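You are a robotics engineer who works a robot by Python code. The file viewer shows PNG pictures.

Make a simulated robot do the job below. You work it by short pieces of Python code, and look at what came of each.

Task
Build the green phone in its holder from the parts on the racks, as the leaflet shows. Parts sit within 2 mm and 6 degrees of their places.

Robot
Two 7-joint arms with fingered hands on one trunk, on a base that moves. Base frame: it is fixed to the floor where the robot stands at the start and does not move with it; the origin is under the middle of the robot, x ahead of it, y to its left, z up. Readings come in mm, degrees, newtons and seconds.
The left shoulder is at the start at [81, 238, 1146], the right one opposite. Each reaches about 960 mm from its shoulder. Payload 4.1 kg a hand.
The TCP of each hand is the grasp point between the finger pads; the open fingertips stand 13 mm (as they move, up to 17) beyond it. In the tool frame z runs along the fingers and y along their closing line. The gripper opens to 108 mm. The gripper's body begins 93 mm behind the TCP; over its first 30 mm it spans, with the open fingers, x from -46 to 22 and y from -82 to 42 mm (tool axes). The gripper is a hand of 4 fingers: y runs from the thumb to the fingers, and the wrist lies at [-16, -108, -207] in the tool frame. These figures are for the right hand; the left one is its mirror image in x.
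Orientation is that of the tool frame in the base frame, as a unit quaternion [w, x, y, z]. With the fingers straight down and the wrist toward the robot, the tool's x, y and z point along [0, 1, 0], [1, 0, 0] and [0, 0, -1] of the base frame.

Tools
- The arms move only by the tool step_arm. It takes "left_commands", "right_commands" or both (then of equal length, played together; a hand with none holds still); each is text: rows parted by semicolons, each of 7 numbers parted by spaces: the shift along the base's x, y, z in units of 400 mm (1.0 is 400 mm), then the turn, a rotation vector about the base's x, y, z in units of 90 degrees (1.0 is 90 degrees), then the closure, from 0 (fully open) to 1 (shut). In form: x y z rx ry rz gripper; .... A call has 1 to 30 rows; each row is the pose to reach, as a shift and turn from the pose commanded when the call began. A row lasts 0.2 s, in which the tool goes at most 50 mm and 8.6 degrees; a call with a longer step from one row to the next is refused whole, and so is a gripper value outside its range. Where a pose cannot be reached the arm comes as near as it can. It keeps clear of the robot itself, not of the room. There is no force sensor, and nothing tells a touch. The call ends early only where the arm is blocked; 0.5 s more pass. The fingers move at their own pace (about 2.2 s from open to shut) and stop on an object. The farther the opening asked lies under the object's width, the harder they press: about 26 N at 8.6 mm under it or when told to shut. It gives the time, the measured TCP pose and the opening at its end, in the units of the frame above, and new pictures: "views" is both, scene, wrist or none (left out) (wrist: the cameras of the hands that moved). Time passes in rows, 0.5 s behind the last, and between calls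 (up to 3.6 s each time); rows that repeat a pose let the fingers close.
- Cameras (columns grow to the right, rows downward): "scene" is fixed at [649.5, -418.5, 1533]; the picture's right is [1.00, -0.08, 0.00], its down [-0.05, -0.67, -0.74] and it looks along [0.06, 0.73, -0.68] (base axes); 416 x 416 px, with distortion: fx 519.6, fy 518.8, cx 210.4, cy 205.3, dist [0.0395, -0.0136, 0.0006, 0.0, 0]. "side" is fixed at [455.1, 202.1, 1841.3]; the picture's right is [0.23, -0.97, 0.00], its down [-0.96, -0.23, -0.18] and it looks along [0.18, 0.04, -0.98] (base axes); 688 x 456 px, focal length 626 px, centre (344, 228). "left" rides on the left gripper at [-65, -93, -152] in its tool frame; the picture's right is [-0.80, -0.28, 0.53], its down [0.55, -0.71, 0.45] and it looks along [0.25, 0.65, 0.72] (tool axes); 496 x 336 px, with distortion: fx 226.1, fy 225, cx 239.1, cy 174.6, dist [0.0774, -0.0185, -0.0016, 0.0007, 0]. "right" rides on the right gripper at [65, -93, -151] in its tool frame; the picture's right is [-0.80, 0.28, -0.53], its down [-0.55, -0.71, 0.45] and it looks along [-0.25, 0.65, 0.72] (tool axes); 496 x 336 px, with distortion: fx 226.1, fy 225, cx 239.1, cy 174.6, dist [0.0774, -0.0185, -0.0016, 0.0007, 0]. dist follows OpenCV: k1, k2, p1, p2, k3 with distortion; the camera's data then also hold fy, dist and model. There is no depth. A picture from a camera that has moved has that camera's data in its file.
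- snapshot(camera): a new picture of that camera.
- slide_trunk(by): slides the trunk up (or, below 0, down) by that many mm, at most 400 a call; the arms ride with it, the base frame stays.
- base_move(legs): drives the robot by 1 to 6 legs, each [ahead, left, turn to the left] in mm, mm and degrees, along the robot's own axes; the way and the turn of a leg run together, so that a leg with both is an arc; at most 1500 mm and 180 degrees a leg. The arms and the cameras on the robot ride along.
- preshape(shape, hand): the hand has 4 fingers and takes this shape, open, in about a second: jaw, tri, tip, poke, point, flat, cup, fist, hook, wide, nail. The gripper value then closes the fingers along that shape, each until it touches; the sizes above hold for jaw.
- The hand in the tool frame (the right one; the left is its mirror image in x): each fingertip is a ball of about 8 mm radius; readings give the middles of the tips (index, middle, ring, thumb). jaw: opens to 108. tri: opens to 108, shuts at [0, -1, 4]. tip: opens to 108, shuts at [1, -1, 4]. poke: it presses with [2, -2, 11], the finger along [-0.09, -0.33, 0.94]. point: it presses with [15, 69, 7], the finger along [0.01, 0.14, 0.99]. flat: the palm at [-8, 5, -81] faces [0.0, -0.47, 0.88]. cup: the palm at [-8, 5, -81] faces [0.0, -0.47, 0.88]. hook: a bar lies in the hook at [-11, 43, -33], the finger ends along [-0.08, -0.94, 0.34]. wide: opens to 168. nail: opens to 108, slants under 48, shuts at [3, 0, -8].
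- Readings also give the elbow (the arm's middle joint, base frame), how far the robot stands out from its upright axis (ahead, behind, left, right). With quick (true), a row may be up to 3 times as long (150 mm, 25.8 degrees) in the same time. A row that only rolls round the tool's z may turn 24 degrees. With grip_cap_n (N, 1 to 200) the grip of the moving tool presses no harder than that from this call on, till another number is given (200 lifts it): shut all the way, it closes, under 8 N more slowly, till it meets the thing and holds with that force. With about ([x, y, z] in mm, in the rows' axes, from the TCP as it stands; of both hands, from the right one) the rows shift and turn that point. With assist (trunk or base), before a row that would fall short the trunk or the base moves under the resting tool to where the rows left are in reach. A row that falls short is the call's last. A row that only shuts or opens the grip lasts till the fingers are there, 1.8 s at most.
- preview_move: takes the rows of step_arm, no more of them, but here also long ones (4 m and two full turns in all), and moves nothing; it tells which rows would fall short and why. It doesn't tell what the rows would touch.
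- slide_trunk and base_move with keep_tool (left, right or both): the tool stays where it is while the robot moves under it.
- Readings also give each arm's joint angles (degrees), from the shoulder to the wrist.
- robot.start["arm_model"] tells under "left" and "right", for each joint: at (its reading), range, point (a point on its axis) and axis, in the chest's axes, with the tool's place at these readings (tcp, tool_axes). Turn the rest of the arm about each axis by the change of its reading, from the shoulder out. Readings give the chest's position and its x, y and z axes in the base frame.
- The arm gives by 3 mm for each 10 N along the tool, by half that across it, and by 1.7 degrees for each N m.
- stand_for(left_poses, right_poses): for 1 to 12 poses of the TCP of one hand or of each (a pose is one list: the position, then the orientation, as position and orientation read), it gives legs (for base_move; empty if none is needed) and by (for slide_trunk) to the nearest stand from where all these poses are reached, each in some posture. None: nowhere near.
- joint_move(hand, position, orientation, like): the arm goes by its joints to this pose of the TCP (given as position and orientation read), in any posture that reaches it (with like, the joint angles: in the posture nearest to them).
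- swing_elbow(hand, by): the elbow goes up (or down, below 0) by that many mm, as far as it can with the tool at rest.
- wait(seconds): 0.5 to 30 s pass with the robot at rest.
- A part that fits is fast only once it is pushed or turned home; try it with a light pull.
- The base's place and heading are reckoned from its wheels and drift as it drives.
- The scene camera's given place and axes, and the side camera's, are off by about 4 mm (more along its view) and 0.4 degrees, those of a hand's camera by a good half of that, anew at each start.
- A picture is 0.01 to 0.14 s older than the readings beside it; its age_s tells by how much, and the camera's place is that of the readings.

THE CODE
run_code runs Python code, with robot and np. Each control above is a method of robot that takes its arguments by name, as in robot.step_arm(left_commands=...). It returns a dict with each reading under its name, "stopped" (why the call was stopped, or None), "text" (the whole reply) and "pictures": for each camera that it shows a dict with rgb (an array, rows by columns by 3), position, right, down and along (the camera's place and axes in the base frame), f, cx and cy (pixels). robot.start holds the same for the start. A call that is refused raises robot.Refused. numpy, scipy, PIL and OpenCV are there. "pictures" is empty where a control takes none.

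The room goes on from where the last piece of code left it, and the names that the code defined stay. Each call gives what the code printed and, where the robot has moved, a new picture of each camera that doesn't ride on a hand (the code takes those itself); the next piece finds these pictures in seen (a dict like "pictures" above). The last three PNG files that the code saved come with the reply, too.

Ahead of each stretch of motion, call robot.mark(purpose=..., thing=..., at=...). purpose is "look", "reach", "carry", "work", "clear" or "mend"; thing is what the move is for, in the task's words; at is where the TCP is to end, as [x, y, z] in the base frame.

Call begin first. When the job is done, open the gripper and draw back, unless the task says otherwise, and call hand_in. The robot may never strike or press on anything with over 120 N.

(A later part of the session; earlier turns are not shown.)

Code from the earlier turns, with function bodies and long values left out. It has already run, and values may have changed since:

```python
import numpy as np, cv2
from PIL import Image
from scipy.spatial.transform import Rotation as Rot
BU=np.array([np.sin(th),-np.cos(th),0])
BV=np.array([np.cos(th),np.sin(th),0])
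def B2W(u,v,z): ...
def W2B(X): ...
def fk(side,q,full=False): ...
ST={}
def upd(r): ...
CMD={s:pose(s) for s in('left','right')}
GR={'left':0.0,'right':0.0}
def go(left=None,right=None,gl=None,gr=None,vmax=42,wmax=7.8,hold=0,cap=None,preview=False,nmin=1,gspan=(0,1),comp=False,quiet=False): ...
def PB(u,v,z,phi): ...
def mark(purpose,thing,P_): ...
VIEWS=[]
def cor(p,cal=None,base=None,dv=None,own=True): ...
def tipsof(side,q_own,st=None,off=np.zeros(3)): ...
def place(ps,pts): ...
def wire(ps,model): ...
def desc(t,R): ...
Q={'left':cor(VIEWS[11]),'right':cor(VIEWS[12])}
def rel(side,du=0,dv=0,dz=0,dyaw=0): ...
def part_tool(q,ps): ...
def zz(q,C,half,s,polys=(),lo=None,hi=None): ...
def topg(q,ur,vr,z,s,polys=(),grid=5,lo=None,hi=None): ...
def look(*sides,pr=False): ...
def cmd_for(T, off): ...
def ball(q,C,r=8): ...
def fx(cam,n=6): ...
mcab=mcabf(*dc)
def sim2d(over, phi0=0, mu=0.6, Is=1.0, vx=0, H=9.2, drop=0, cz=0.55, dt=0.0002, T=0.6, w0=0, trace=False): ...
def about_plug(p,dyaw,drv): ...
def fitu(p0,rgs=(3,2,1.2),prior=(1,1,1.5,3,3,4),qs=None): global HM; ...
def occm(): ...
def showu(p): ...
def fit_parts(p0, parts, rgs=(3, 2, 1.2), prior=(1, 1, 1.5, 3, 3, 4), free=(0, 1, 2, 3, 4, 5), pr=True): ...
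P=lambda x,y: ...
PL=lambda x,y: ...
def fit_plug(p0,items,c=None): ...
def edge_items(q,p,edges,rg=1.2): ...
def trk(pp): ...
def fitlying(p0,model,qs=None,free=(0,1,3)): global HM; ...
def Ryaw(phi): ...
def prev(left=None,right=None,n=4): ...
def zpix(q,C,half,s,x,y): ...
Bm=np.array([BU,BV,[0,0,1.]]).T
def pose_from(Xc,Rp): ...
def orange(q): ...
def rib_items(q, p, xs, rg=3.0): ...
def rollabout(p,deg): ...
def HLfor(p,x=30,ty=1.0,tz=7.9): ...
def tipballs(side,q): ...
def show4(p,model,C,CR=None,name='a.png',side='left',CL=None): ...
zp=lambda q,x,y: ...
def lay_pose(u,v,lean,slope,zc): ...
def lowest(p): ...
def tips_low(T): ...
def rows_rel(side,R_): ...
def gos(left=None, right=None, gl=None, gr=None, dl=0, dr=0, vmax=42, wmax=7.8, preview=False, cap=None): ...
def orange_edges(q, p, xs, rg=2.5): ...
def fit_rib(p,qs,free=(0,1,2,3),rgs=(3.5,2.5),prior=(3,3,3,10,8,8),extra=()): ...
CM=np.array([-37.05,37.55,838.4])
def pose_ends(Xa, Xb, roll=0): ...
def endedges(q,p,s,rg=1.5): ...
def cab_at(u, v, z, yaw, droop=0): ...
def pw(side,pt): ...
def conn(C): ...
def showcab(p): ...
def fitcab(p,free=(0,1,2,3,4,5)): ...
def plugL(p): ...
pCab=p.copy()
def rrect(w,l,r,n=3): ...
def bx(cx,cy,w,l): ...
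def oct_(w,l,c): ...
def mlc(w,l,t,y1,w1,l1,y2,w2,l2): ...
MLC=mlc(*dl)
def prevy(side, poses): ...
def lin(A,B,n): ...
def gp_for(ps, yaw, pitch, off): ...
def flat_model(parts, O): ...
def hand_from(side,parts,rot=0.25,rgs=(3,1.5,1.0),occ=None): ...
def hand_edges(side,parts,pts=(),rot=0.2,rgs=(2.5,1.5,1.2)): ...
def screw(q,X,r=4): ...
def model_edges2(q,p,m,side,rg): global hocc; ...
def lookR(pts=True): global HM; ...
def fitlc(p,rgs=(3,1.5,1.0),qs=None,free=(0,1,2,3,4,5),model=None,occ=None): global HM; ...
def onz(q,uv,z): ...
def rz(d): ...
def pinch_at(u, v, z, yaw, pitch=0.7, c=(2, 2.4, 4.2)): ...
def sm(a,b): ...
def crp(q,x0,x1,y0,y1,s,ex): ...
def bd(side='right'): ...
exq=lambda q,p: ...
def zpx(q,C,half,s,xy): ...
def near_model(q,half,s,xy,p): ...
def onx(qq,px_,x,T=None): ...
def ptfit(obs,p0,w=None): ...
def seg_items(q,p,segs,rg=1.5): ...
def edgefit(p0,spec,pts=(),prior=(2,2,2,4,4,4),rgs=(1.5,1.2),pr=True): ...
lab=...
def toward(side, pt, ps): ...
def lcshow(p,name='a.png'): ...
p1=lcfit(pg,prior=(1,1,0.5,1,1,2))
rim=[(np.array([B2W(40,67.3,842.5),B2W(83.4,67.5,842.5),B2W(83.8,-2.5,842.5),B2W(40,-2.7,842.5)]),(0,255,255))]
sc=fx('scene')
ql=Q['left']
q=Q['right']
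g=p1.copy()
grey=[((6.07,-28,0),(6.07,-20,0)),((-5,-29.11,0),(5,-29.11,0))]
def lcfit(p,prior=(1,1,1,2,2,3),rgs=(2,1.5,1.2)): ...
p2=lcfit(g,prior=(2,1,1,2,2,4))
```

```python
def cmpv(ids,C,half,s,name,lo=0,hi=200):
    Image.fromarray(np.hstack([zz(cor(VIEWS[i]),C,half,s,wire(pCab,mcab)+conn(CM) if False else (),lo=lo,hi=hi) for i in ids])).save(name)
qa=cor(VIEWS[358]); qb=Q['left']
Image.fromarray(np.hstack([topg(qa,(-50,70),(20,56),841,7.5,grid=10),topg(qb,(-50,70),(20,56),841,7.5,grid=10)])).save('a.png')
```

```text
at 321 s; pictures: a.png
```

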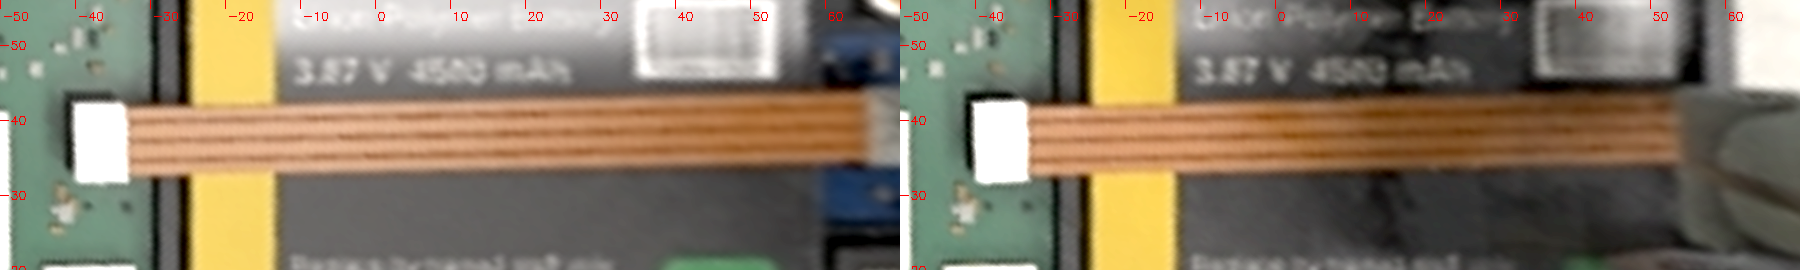

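```python
ptL=part_tool(Q['right'],p2)
mark('mend','lower cover: hold it down with a left fingertip to free it from the right nail',PB(71,53,850,-90))
r=upd(robot.preshape(shape='point',hand='left')); GR['left']=0
print(ST['left_fingertips'],ST['left_opening'])
look('left')
def tip_pose(side,X,R,k=0,off=(0,2,3)):
    f=np.array(ST[side+'_fingertips'][k])+off; return (X-R@f,R)
RL=Rot.from_rotvec(BU*np.radians(-30)).as_matrix()@Ryaw(-92)
TL=tip_pose('left',B2W(71,60,866),RL); print(desc(*TL))
TLp=tip_pose('left',B2W(71,53,849),RL)
Tc=toward('right',ptL,[71.6,32.3,843.8,0.4,-2.5,2.0]); print(desc(*Tc),desc(*CMD['right']))
go(left=[cmd_for(TL,(-1.5,-1.6,1)),cmd_for(TLp,(-1.5,-1.6,1))],right=[Tc],preview=True)
def joints(side):
    T,RT,pts=fk(side,ST[side+'_joint angles'],True); Cx=np.array(ST['chest axes']).T; c=np.array(ST['chest position'])
    return [W2B(c+Cx@p).round(0).tolist() for p in pts[3:]]
print(joints('left'),joints('right'))
Image.fromarray(cv2.resize(Q['left']['rgb'],None,fx=3,fy=3,interpolation=cv2.INTER_CUBIC)).save('a.png')
```

```text
[[-15.6, 71.4, -2.2], [10.0, -8.3, -55.5], [27.4, -11.2, -63.2], [-11.1, 37.5, -29.7]] 0.0
#368 left [3.35, 158.37, 875.47] yaw -89.55 tilt 0.20 0.21 | true-cmd [-1.65, -1.63, 1.47] open 0.0 [-15.6, 71.4, -2.2] [-11.1, 37.5, -29.7] [n 18 med 0.03 sd 0.35 ph [0.4, -0.15, 0.05]]
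[-1.81, 76.12, 857.62] yaw -91.73 tilt -30.00 -0.07
[84.48, 10.31, 849.28] yaw 98.68 tilt -10.23 -12.65 [79.74, 9.55, 848.15] yaw 98.87 tilt -8.43 -11.93
7 rows every row is in reach
left fingertips at the last pose, as now bent (base frame): [[676.0, 199.0, 850.0], [693.0, 291.0, 882.0], [709.0, 301.0, 881.0], [680.0, 238.0, 871.0]]
right fingertips at the last pose, as now bent (base frame): [[633.0, 179.0, 854.0], [654.0, 182.0, 897.0], [672.0, 190.0, 903.0], [647.0, 159.0, 860.0]]
[[-327.0, -102.0, 1027.0], [-255.0, -22.0, 1047.0], [-102.0, 149.0, 1093.0], [-69.0, 151.0, 1049.0]] [[205.0, -118.0, 1359.0], [163.0, -45.0, 1287.0], [141.0, 48.0, 1074.0], [117.0, 37.0, 1025.0]]
at 322 s; pictures: scene, side, a.png
```

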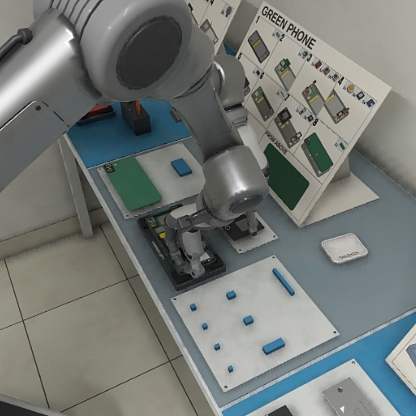

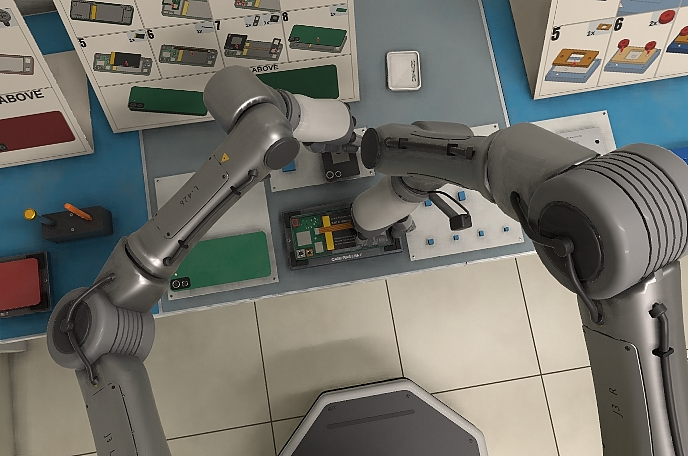

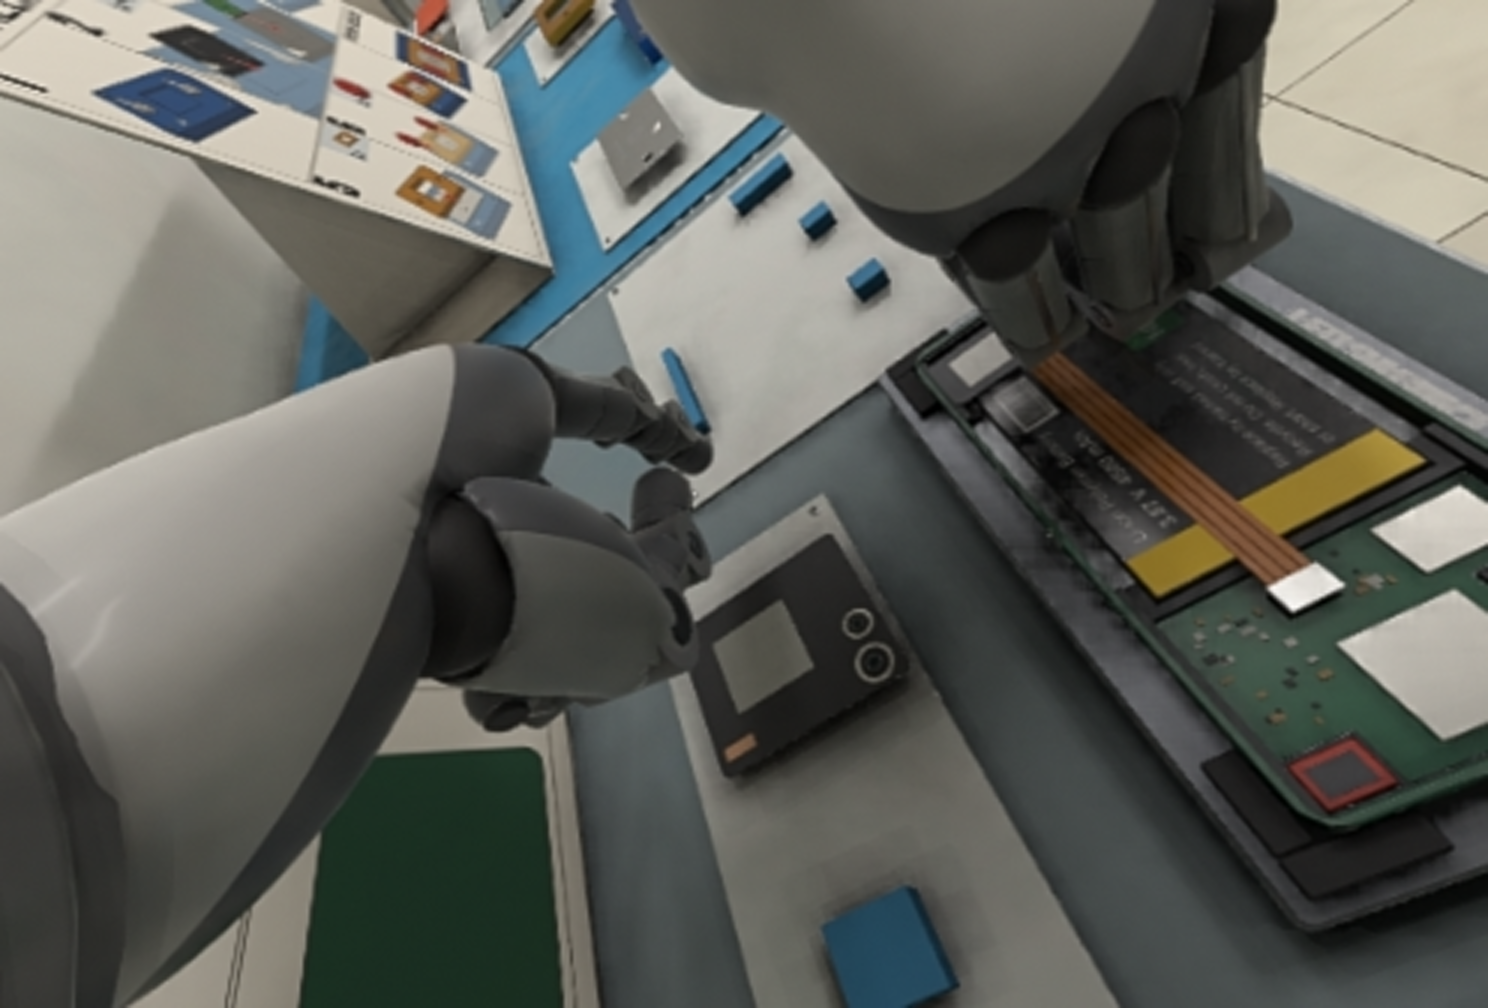

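```python
def boxpts(x,y,z,n=7): return np.array([(a,b,c) for a in np.linspace(*x,n) for b in np.linspace(*y,n) for c in np.linspace(*z,n)])
RH=np.vstack([boxpts((-51,25),(-82,55),(-140,-93)),boxpts((-38,15),(-15,58),(-93,-35)),boxpts((-35,25),(-45,-10),(-93,-5))])
LH=np.vstack([boxpts((-26,46),(-82,66),(-140,-93)),boxpts((-26,-5),(48,80),(-93,5)),boxpts((0,38),(-20,50),(-93,-30)),boxpts((-26,5),(-50,45),(-93,-22))])
from scipy.spatial.distance import cdist
def RLf(tilt,pit,yaw=-92): return Rot.from_rotvec(BU*np.radians(-tilt)).as_matrix()@Rot.from_rotvec(BV*np.radians(-pit)).as_matrix()@Ryaw(yaw)
for tilt,pit,yaw in [(27,8,-92),(33,8,-92),(27,8,-105),(22,8,-110),(25,12,-115)]:
    RL=RLf(tilt,pit,yaw); T=tip_pose('left',B2W(71,55,849),RL)
    A=Tc[0]+RH@Tc[1].T; Bq=T[0]+LH@T[1].T; D=cdist(A,Bq); i,j=np.unravel_index(D.argmin(),D.shape)
    k=np.argsort(Bq[343*2:343*3,2])[0]
    print(tilt,pit,yaw,round(D.min(),1),W2B(A[i]).round(0),W2B(Bq[j]).round(0),'curled low',W2B(Bq[343*2+k]).round(0),'wrist',W2B(T[0]+T[1]@[16,-108,-207]).round(0),'finger',(Bm.T@RL@[0,0.14,0.99]).round(2))
```

```text
27 8 -92 6.0 [ 73.  56. 885.] [ 73.  59. 880.] curled low [-24. 114. 839.] wrist [-136.  171.  993.] finger [ 0.3 -0.4 -0.8]
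33 8 -92 8.5 [ 73.  56. 885.] [ 73.  62. 879.] curled low [-24. 112. 833.] wrist [-136.  185.  980.] finger [ 0.3 -0.5 -0.8]
27 8 -105 6.0 [ 73.  56. 885.] [ 71.  58. 880.] curled low [ -9. 132. 832.] wrist [-123.  207.  976.] finger [ 0.3 -0.5 -0.8]
22 8 -110 5.1 [ 50.  75. 926.] [ 53.  76. 922.] curled low [ -2. 139. 837.] wrist [-116.  209.  985.] finger [ 0.3 -0.4 -0.9]
25 12 -115 6.0 [ 62.  54. 883.] [ 62.  57. 878.] curled low [  4. 142. 827.] wrist [-120.  223.  960.] finger [ 0.3 -0.5 -0.8]
at 322 s; pictures: none, as the robot has not moved
```

```python
RL=RLf(27,5,-92)
TL=tip_pose('left',B2W(70,62,862),RL)
Tcl=cmd_for(TL,(-1.5,-1.6,1))
go(left=[Tcl],right=[Tc],preview=True,vmax=25)
r=go(left=[Tcl],right=[Tc],vmax=25,wmax=6,quiet=True); print(ST['stopped'])
look('left','right'); sc=fx('scene')
pg=pw('right',ptL); print(pg.round(2))
tl=tipsof('left',Q['left'],off=np.array([0,2,3]))[0]; print(W2B(tl).round(1))
def both(p,name='a.png'):
    ql=Q['left']; q=Q['right']; tl=tipsof('left',ql,off=np.array([0,2,3]))[0]
    Image.fromarray(np.hstack([zz(ql,B2W(71,40,843),(45,40),9,wire(p,MLC)+[(ball(ql,tl),(0,255,0))],lo=0,hi=190),zz(q,B2W(72,36,843),(65,45),8,wire(p,MLC)+[(ball(q,tl),(0,255,0))],lo=0,hi=170)])).save(name)
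both(pg)
Image.fromarray(np.hstack([cv2.resize(Q['left']['rgb'],None,fx=2,fy=2,interpolation=cv2.INTER_CUBIC),zz(sc,B2W(60,60,860),42,8)])).save('b.png')
```

```text
7 rows every row is in reach
left fingertips at the last pose, as now bent (base frame): [[684.0, 204.0, 862.0], [694.0, 298.0, 892.0], [710.0, 308.0, 891.0], [685.0, 243.0, 882.0]]
right fingertips at the last pose, as now bent (base frame): [[633.0, 179.0, 854.0], [654.0, 182.0, 897.0], [672.0, 190.0, 903.0], [647.0, 159.0, 860.0]]
None
#369 left [-5.04, 77.82, 847.76] yaw -89.19 tilt -26.50 -5.64 | true-cmd [-3.93, 0.57, -0.06] open 103.8 [-15.0, 67.5, -0.7] [-10.8, 34.0, -29.0] [n 10 med 0.03 sd 0.59 ph [0.4, -0.15, 0.05]]
#370 right [83.71, 10.13, 848.86] yaw 98.48 tilt -10.25 -12.30 | true-cmd [-0.77, -0.19, -0.42] open 10.0 [3.1, 12.4, -8.2] [0.7, -12.7, -8.9] [n 31 med 0.09 sd 0.31 ph [0.4, -0.15, 0.05]]
[ 71.2  32.6 843.1   0.4  -2.7   2.1]
[ 63.9  64.4 858.9]
at 324 s; pictures: scene, side, a.png, b.png
```

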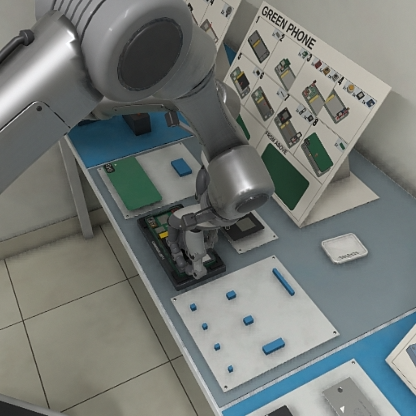

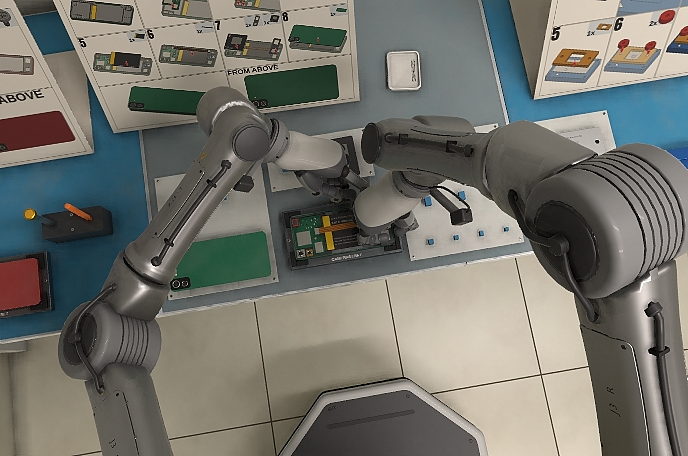

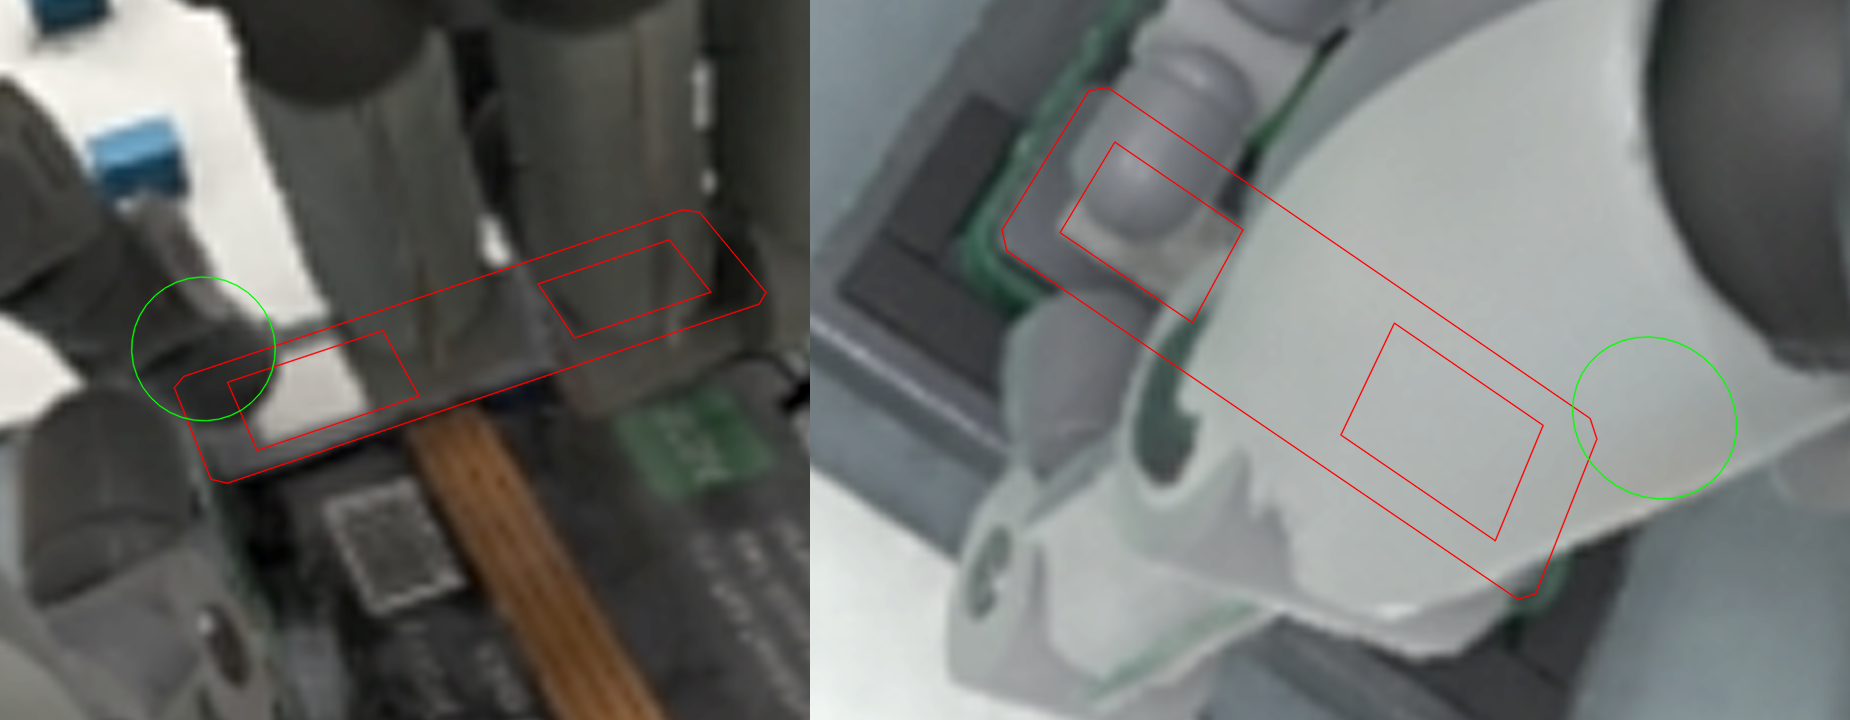

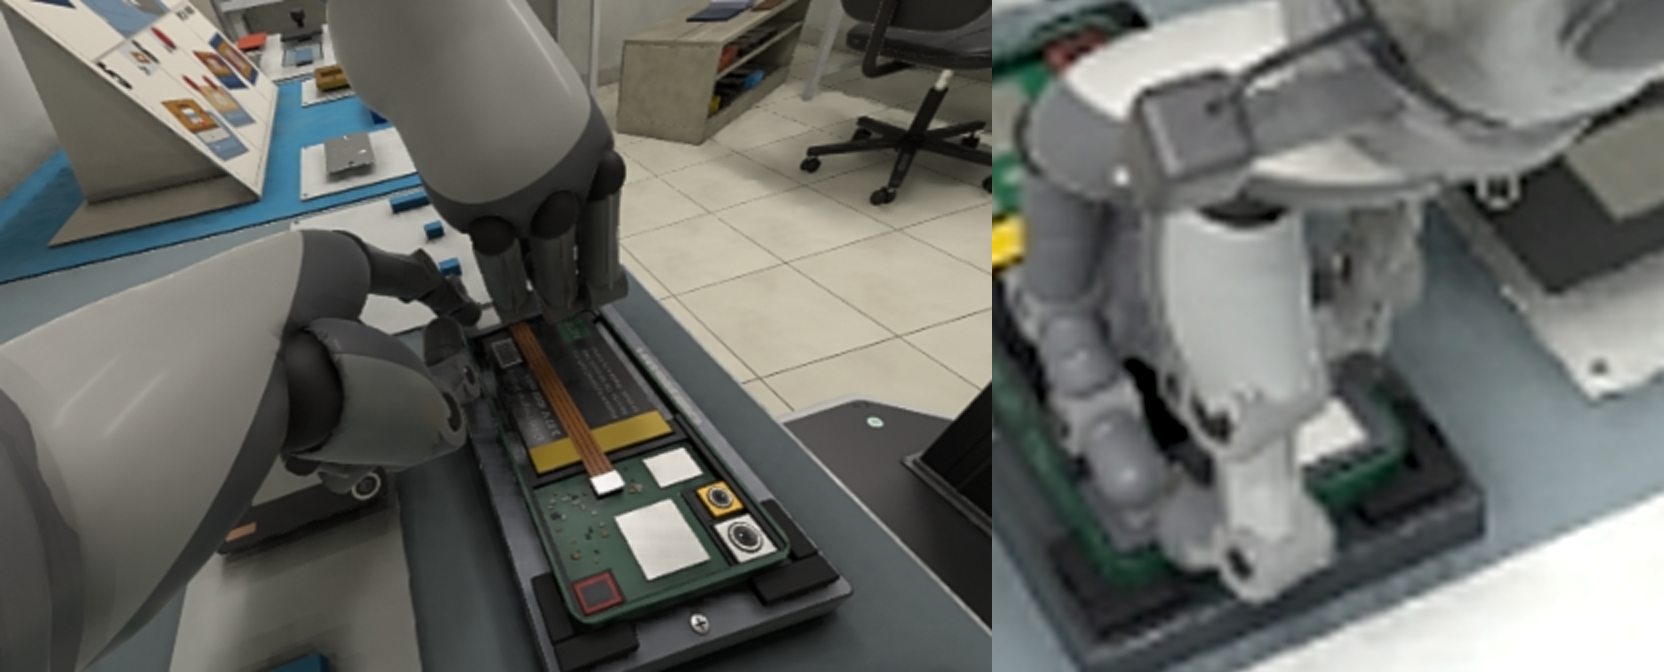

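```python
ql=Q['left']; q=Q['right']
def lcfit(p,prior=(1,1,1,2,2,3),rgs=(2,1.5,1.2)):
    ql=Q['left']; q=Q['right']
    spec=[(ql,[((-7.08,27,0),(-7.08,20,0)),((-7.08,20,0),(-7.08,13,0)),((-11,30,0),(-11,15,0)),((-11,12,0),(-11,-3,0))]),(sc,[((7.08,27,0),(7.08,16,0)),((0,28.23,0),(6,28.23,0)),((-6,28.23,0),(0,28.23,0))]),
      (q,grey+[((8,-34.54,0),(0,-34.54,0)),((0,-34.54,0),(-8,-34.54,0)),((11,-32,0),(11,-27,0))])]
    p=edgefit(p,spec,prior=prior,rgs=rgs); print([W2B(x).round(1).tolist() for x in place(p,[(11,34.5,0),(-11,34.5,0),(-11,-34.5,0),(11,-34.5,0)])]); return p
p3=lcfit(pg)
def tri3(p,name,w=True):
    ql=Q['left']; q=Q['right']; e=wire(p,MLC)+rim if w else ()
    return np.hstack([zz(ql,B2W(68,52,842.5),20,16,e,lo=10,hi=150),zz(sc,B2W(74,52,842.5),16,20,e,lo=10,hi=150),zz(q,B2W(74,5,843.5),20,16,e,lo=10,hi=150)])
Image.fromarray(np.vstack([tri3(p3,'',False),tri3(p3,'')])).save('a.png')
```

```text
[ 71.   31.9 844.4   1.9  -2.3   1.4] sd [0.3 0.1 0.4 0.6 0.9 2.6] res [0.5, -0.1, -1.0, 0.5, -0.3, 0.2, -0.0, -0.1, -0.5, -0.1, -0.1, 0.1]
[[80.9, 66.7, 842.8], [58.9, 66.0, 843.4], [61.2, -2.9, 846.1], [83.2, -2.2, 845.5]]
at 324 s; pictures: a.png
```

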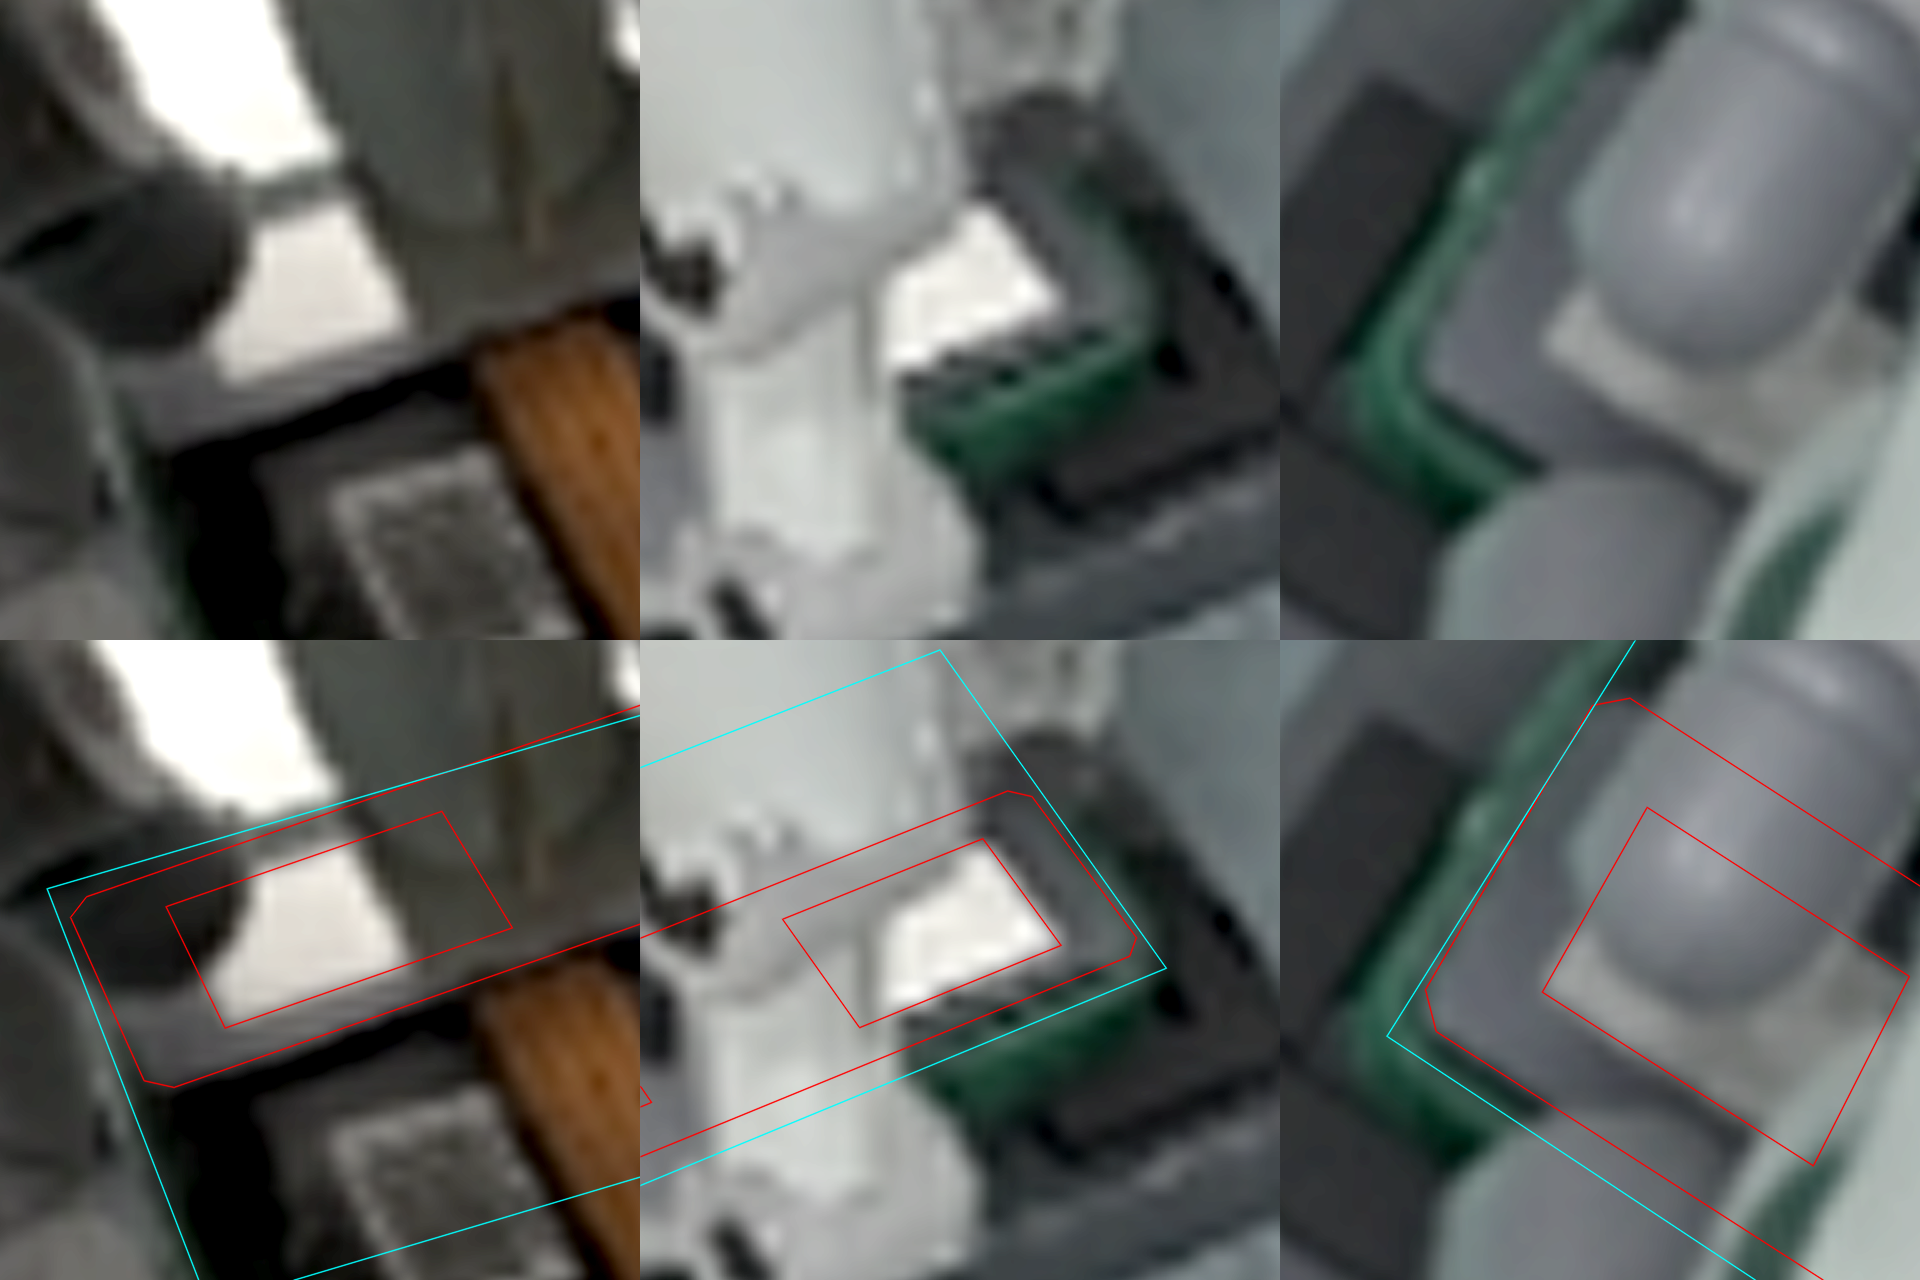

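```python
r=go(left=[rel('left',5,-9,-7)],nmin=4,quiet=True); print(ST['stopped'],ST['left_fingertips'][0],bd())
look('left','right'); sc=fx('scene')
tl=tipsof('left',Q['left'],off=np.array([0,2,3]))[0]; print(W2B(tl).round(1))
p4=lcfit(p3)
Image.fromarray(np.vstack([tri3(p4,'',False),tri3(p4,'')])).save('a.png')
```

```text
None [-15.0, 68.5, 0.1] (23.92, 9.2, [2.6, 11.1, -7.5], [0.7, -12.7, -8.9], [81.9, 10.5, 849.3])
#371 left [0.11, 68.49, 840.59] yaw -89.20 tilt -26.50 -5.71 | true-cmd [-3.78, 0.23, -0.23] open 0.0 [-15.0, 68.5, 0.1] [-10.8, 34.0, -29.0] [n 10 med 0.06 sd 0.61 ph [0.4, -0.15, 0.05]]
#372 right [83.7, 10.15, 848.46] yaw 98.49 tilt -10.27 -12.23 | true-cmd [-0.78, -0.17, -0.81] open 9.2 [2.6, 11.1, -7.5] [0.7, -12.7, -8.9] [n 30 med 0.07 sd 0.33 ph [0.4, -0.15, 0.05]]
[ 70.1  54.7 851.2]
[ 71.4  31.9 844.1   1.8  -2.8   0.9] sd [0.3 0.2 0.4 0.5 0.8 2.5] res [0.5, -0.6, -0.3, 0.3, 0.0, 0.3, -0.2, -0.7, -1.4, -0.4, -0.4, 0.6]
[[81.3, 66.7, 842.2], [59.3, 66.0, 842.6], [61.5, -2.9, 845.9], [83.5, -2.2, 845.5]]
at 326 s; pictures: scene, side, a.png
```

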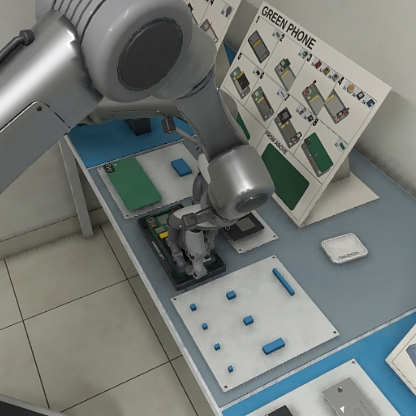

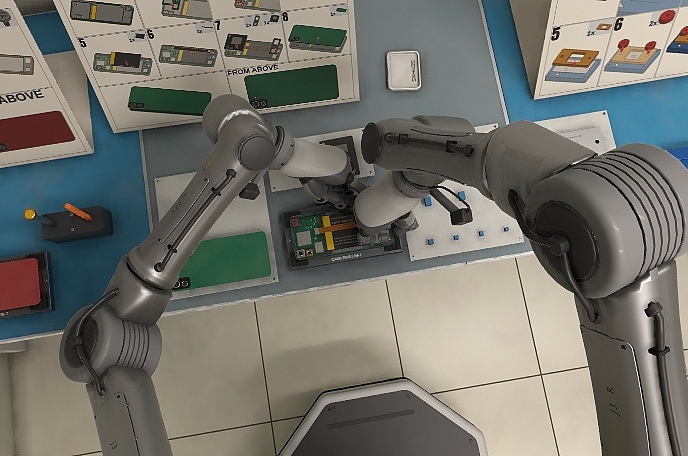

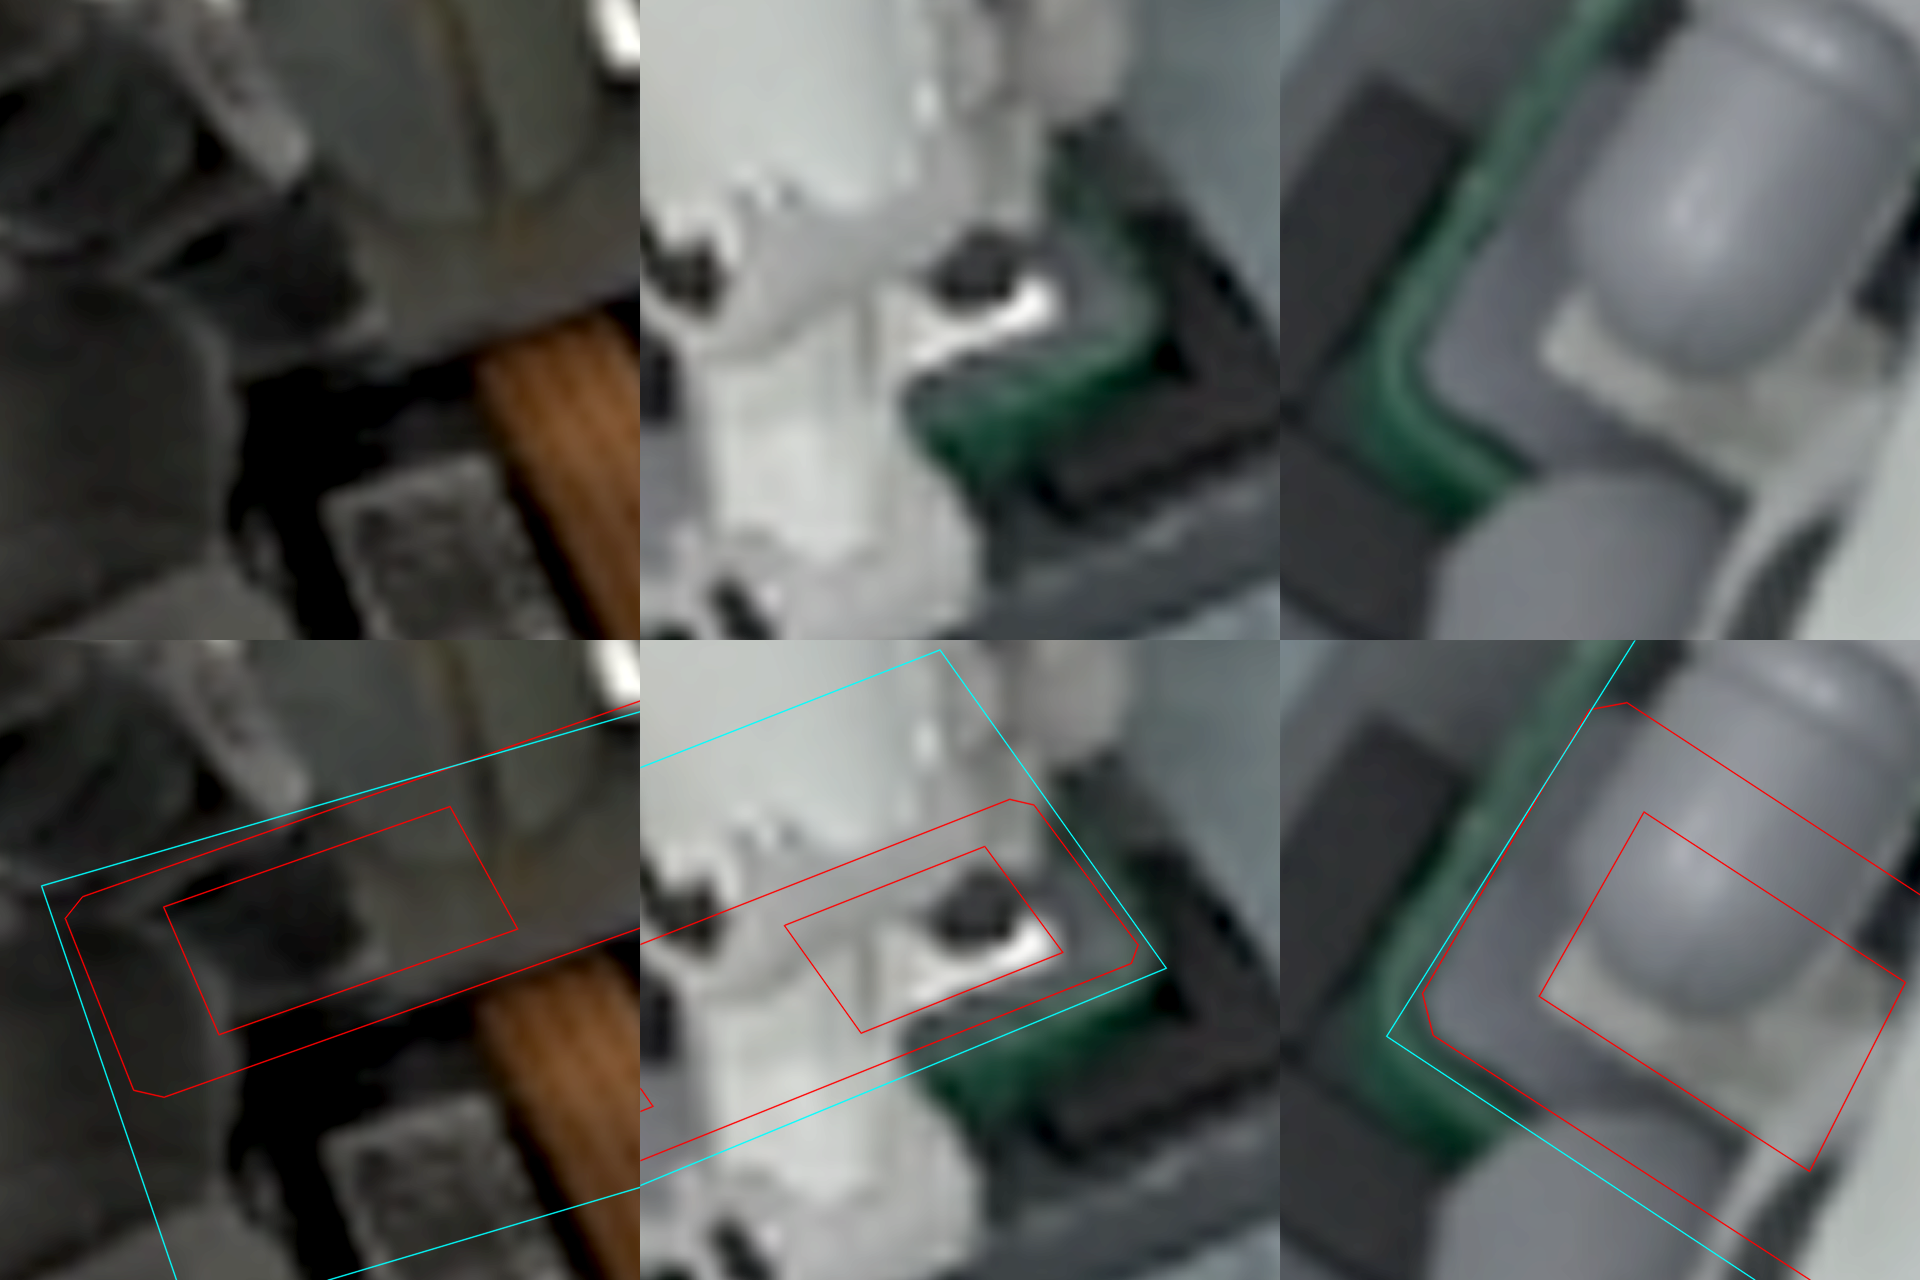

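```python
r=go(left=[rel('left',1.0,0.3,-3.2)],nmin=3,quiet=True); print(ST['stopped'],ST['left_fingertips'][0],bd())
look('left','right'); sc=fx('scene')
tl=tipsof('left',Q['left'],off=np.array([0,2,3]))[0]; print(W2B(tl).round(1))
p5=lcfit(p4)
Image.fromarray(np.vstack([tri3(p5,'',False),tri3(p5,'')])).save('a.png')
```

```text
None [-16.0, 67.9, -0.8] (26.0, 10.0, [3.0, 13.1, -6.6], [0.7, -12.7, -8.9], [82.0, 10.6, 849.1])
#373 left [1.44, 68.62, 837.69] yaw -89.13 tilt -26.62 -6.17 | true-cmd [-3.45, 0.07, 0.07] open 0.0 [-16.0, 67.9, -0.8] [-10.8, 34.0, -29.0] [n 10 med 0.04 sd 0.59 ph [0.4, -0.15, 0.05]]
#374 right [83.76, 10.22, 848.35] yaw 98.48 tilt -10.28 -12.28 | true-cmd [-0.72, -0.1, -0.93] open 10.0 [3.0, 13.1, -6.6] [0.7, -12.7, -8.9] [n 31 med 0.09 sd 0.31 ph [0.4, -0.15, 0.05]]
[ 70.7  54.4 850. ]
[ 71.2  31.8 843.6   0.6  -2.7   1.5] sd [0.3 0.2 0.4 0.5 0.9 2.5] res [0.3, -0.5, -0.2, 0.3, 0.2, -0.1, 1.2, 0.3, -1.1, 0.2, -0.8, -0.2]
[[81.9, 66.4, 841.7], [59.9, 66.2, 842.3], [60.6, -2.8, 845.5], [82.6, -2.5, 845.0]]
at 327 s; pictures: scene, side, a.png
```

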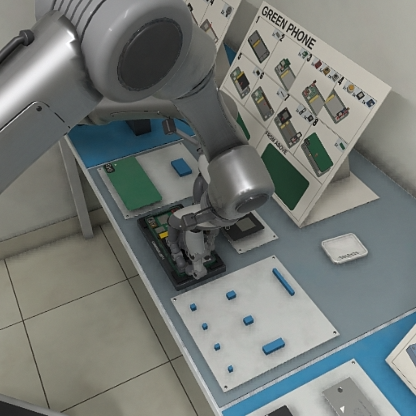

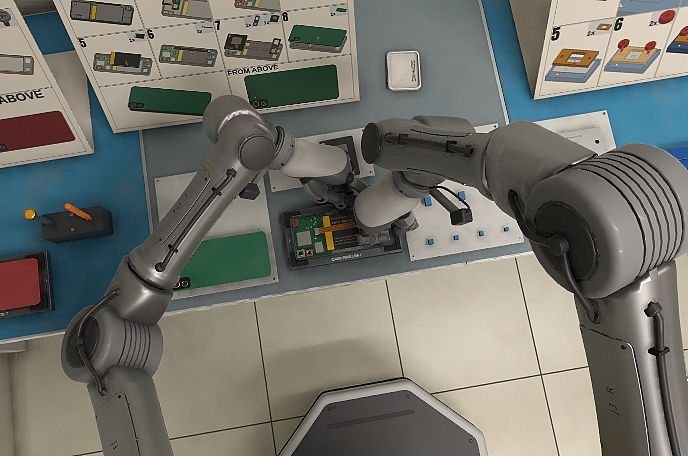

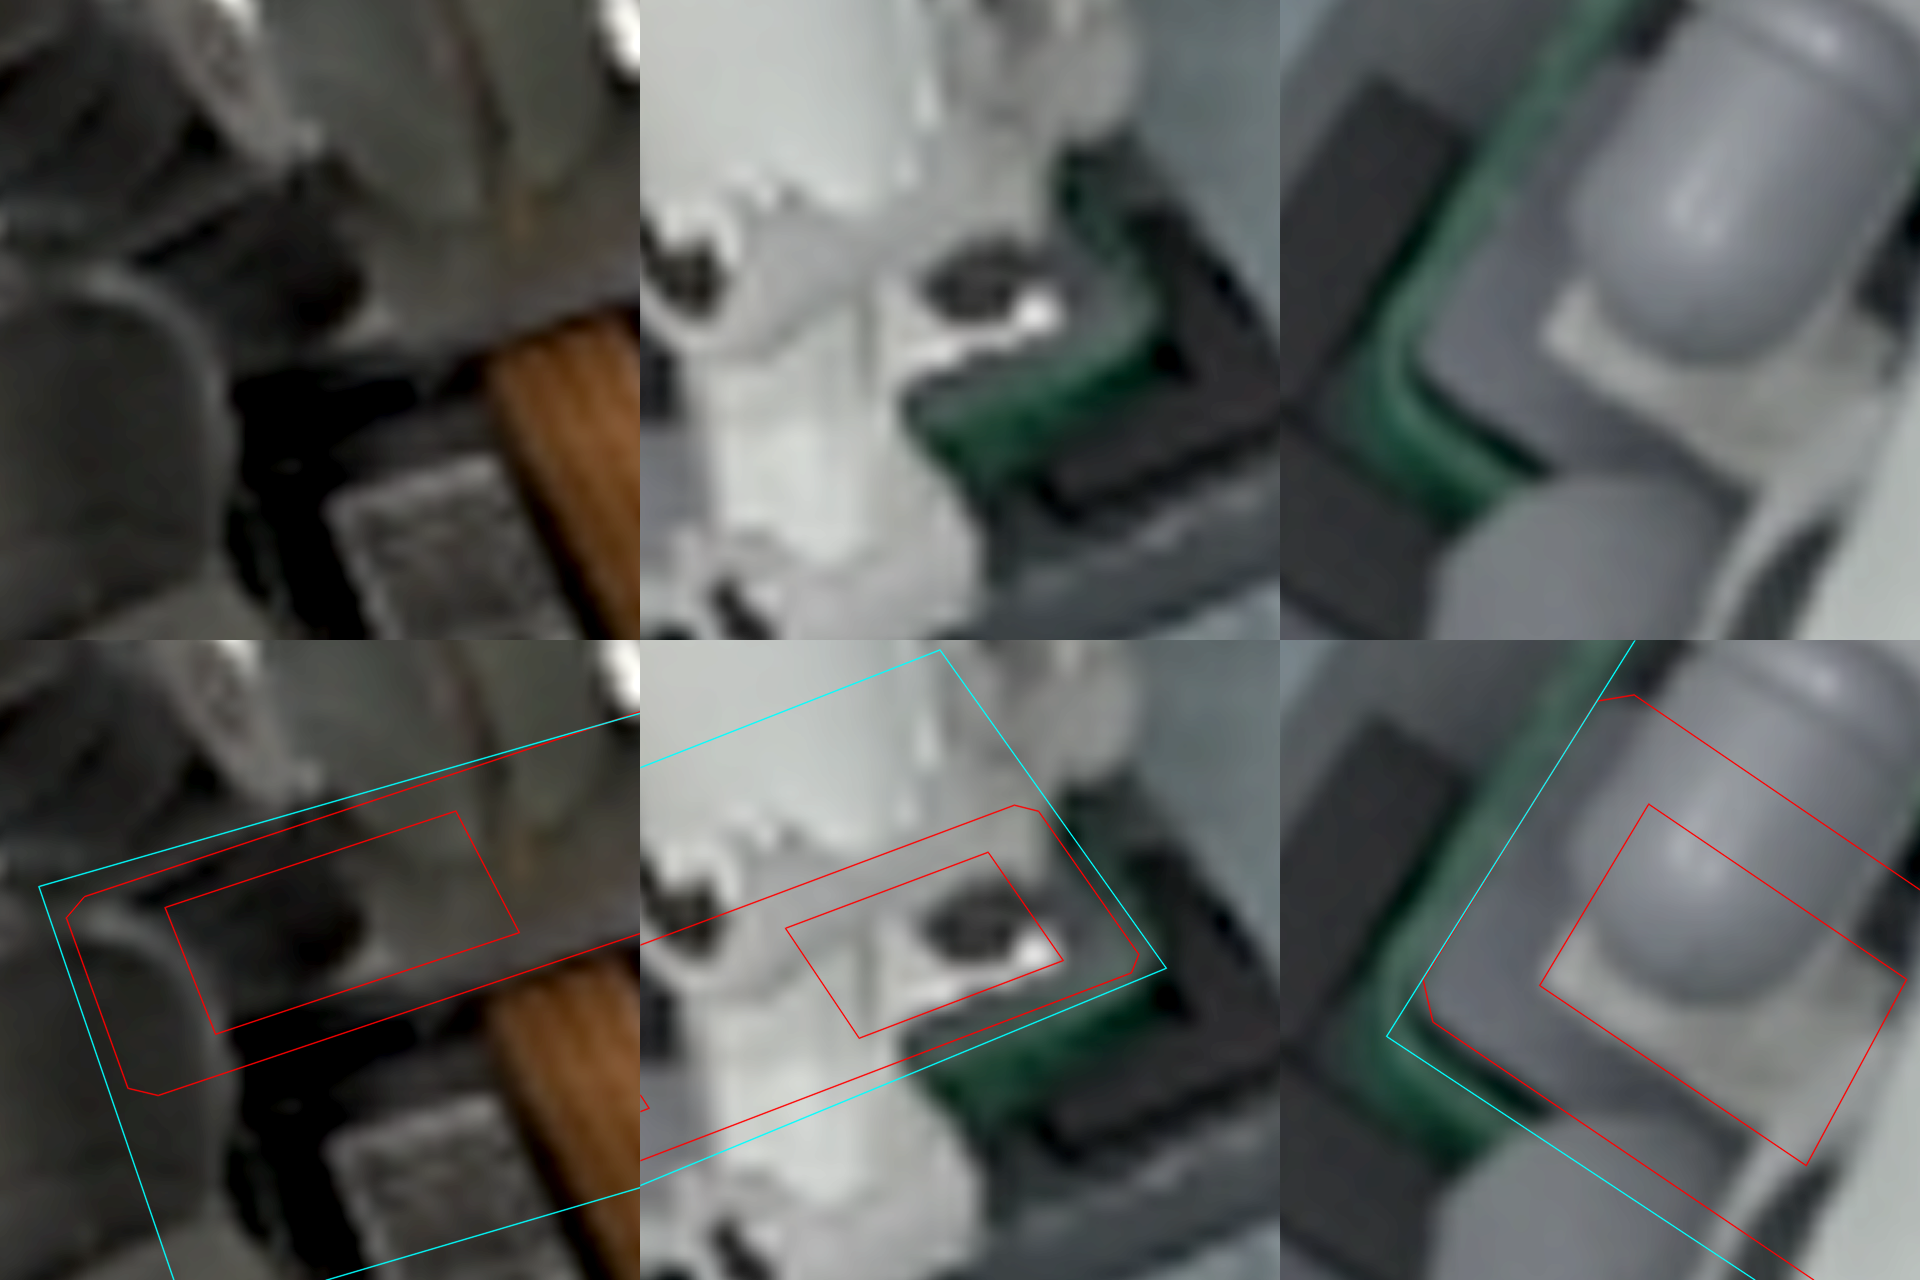

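```python
r=go(left=[rel('left',0.3,1.2,-3.0)],nmin=2,quiet=True); print(ST['stopped'],ST['left_fingertips'][0],bd())
r=go(right=[rel('right',0,-4.5,0.3)],nmin=4,quiet=True); print(ST['stopped'],ST['left_fingertips'][0],bd())
look('left','right'); sc=fx('scene')
tl=tipsof('left',Q['left'],off=np.array([0,2,3]))[0]; print(W2B(tl).round(1))
p6=lcfit(p5)
Image.fromarray(np.vstack([tri3(p6,'',False),tri3(p6,'')])).save('a.png')
```

```text
None [-16.9, 67.6, -0.4] (24.6, 9.1, [2.1, 11.8, -7.2], [0.7, -12.7, -8.9], [81.6, 8.4, 847.7])
None [-14.7, 69.8, -0.3] (25.04, 9.5, [1.8, 12.3, -8.0], [0.7, -12.7, -8.9], [81.7, 4.0, 849.9])
#375 left [1.61, 69.76, 836.9] yaw -89.69 tilt -27.08 -6.46 | true-cmd [-3.59, 0.0, 2.28] open 103.8 [-14.7, 69.8, -0.3] [-10.8, 34.0, -29.0] [n 7 med 0.05 sd 0.97 ph [0.4, -0.15, 0.05]]
#376 right [84.6, 5.12, 849.75] yaw 98.44 tilt -10.13 -12.49 | true-cmd [0.12, -0.7, 0.17] open 9.5 [1.8, 12.3, -8.0] [0.7, -12.7, -8.9] [n 30 med 0.09 sd 0.31 ph [0.4, -0.15, 0.05]]
[ 72.6  55.8 849.2]
[ 71.6  32.2 843.2   0.6  -2.6   0.9] sd [0.3 0.2 0.4 0.6 0.9 2.6] res [0.1, 0.4, -0.8, 0.0, 0.3, -0.2, 1.9, -0.1, 0.3]
[[82.2, 66.7, 841.5], [60.2, 66.5, 841.9], [61.0, -2.4, 845.0], [83.0, -2.2, 844.6]]
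at 329 s; pictures: scene, side, a.png
```

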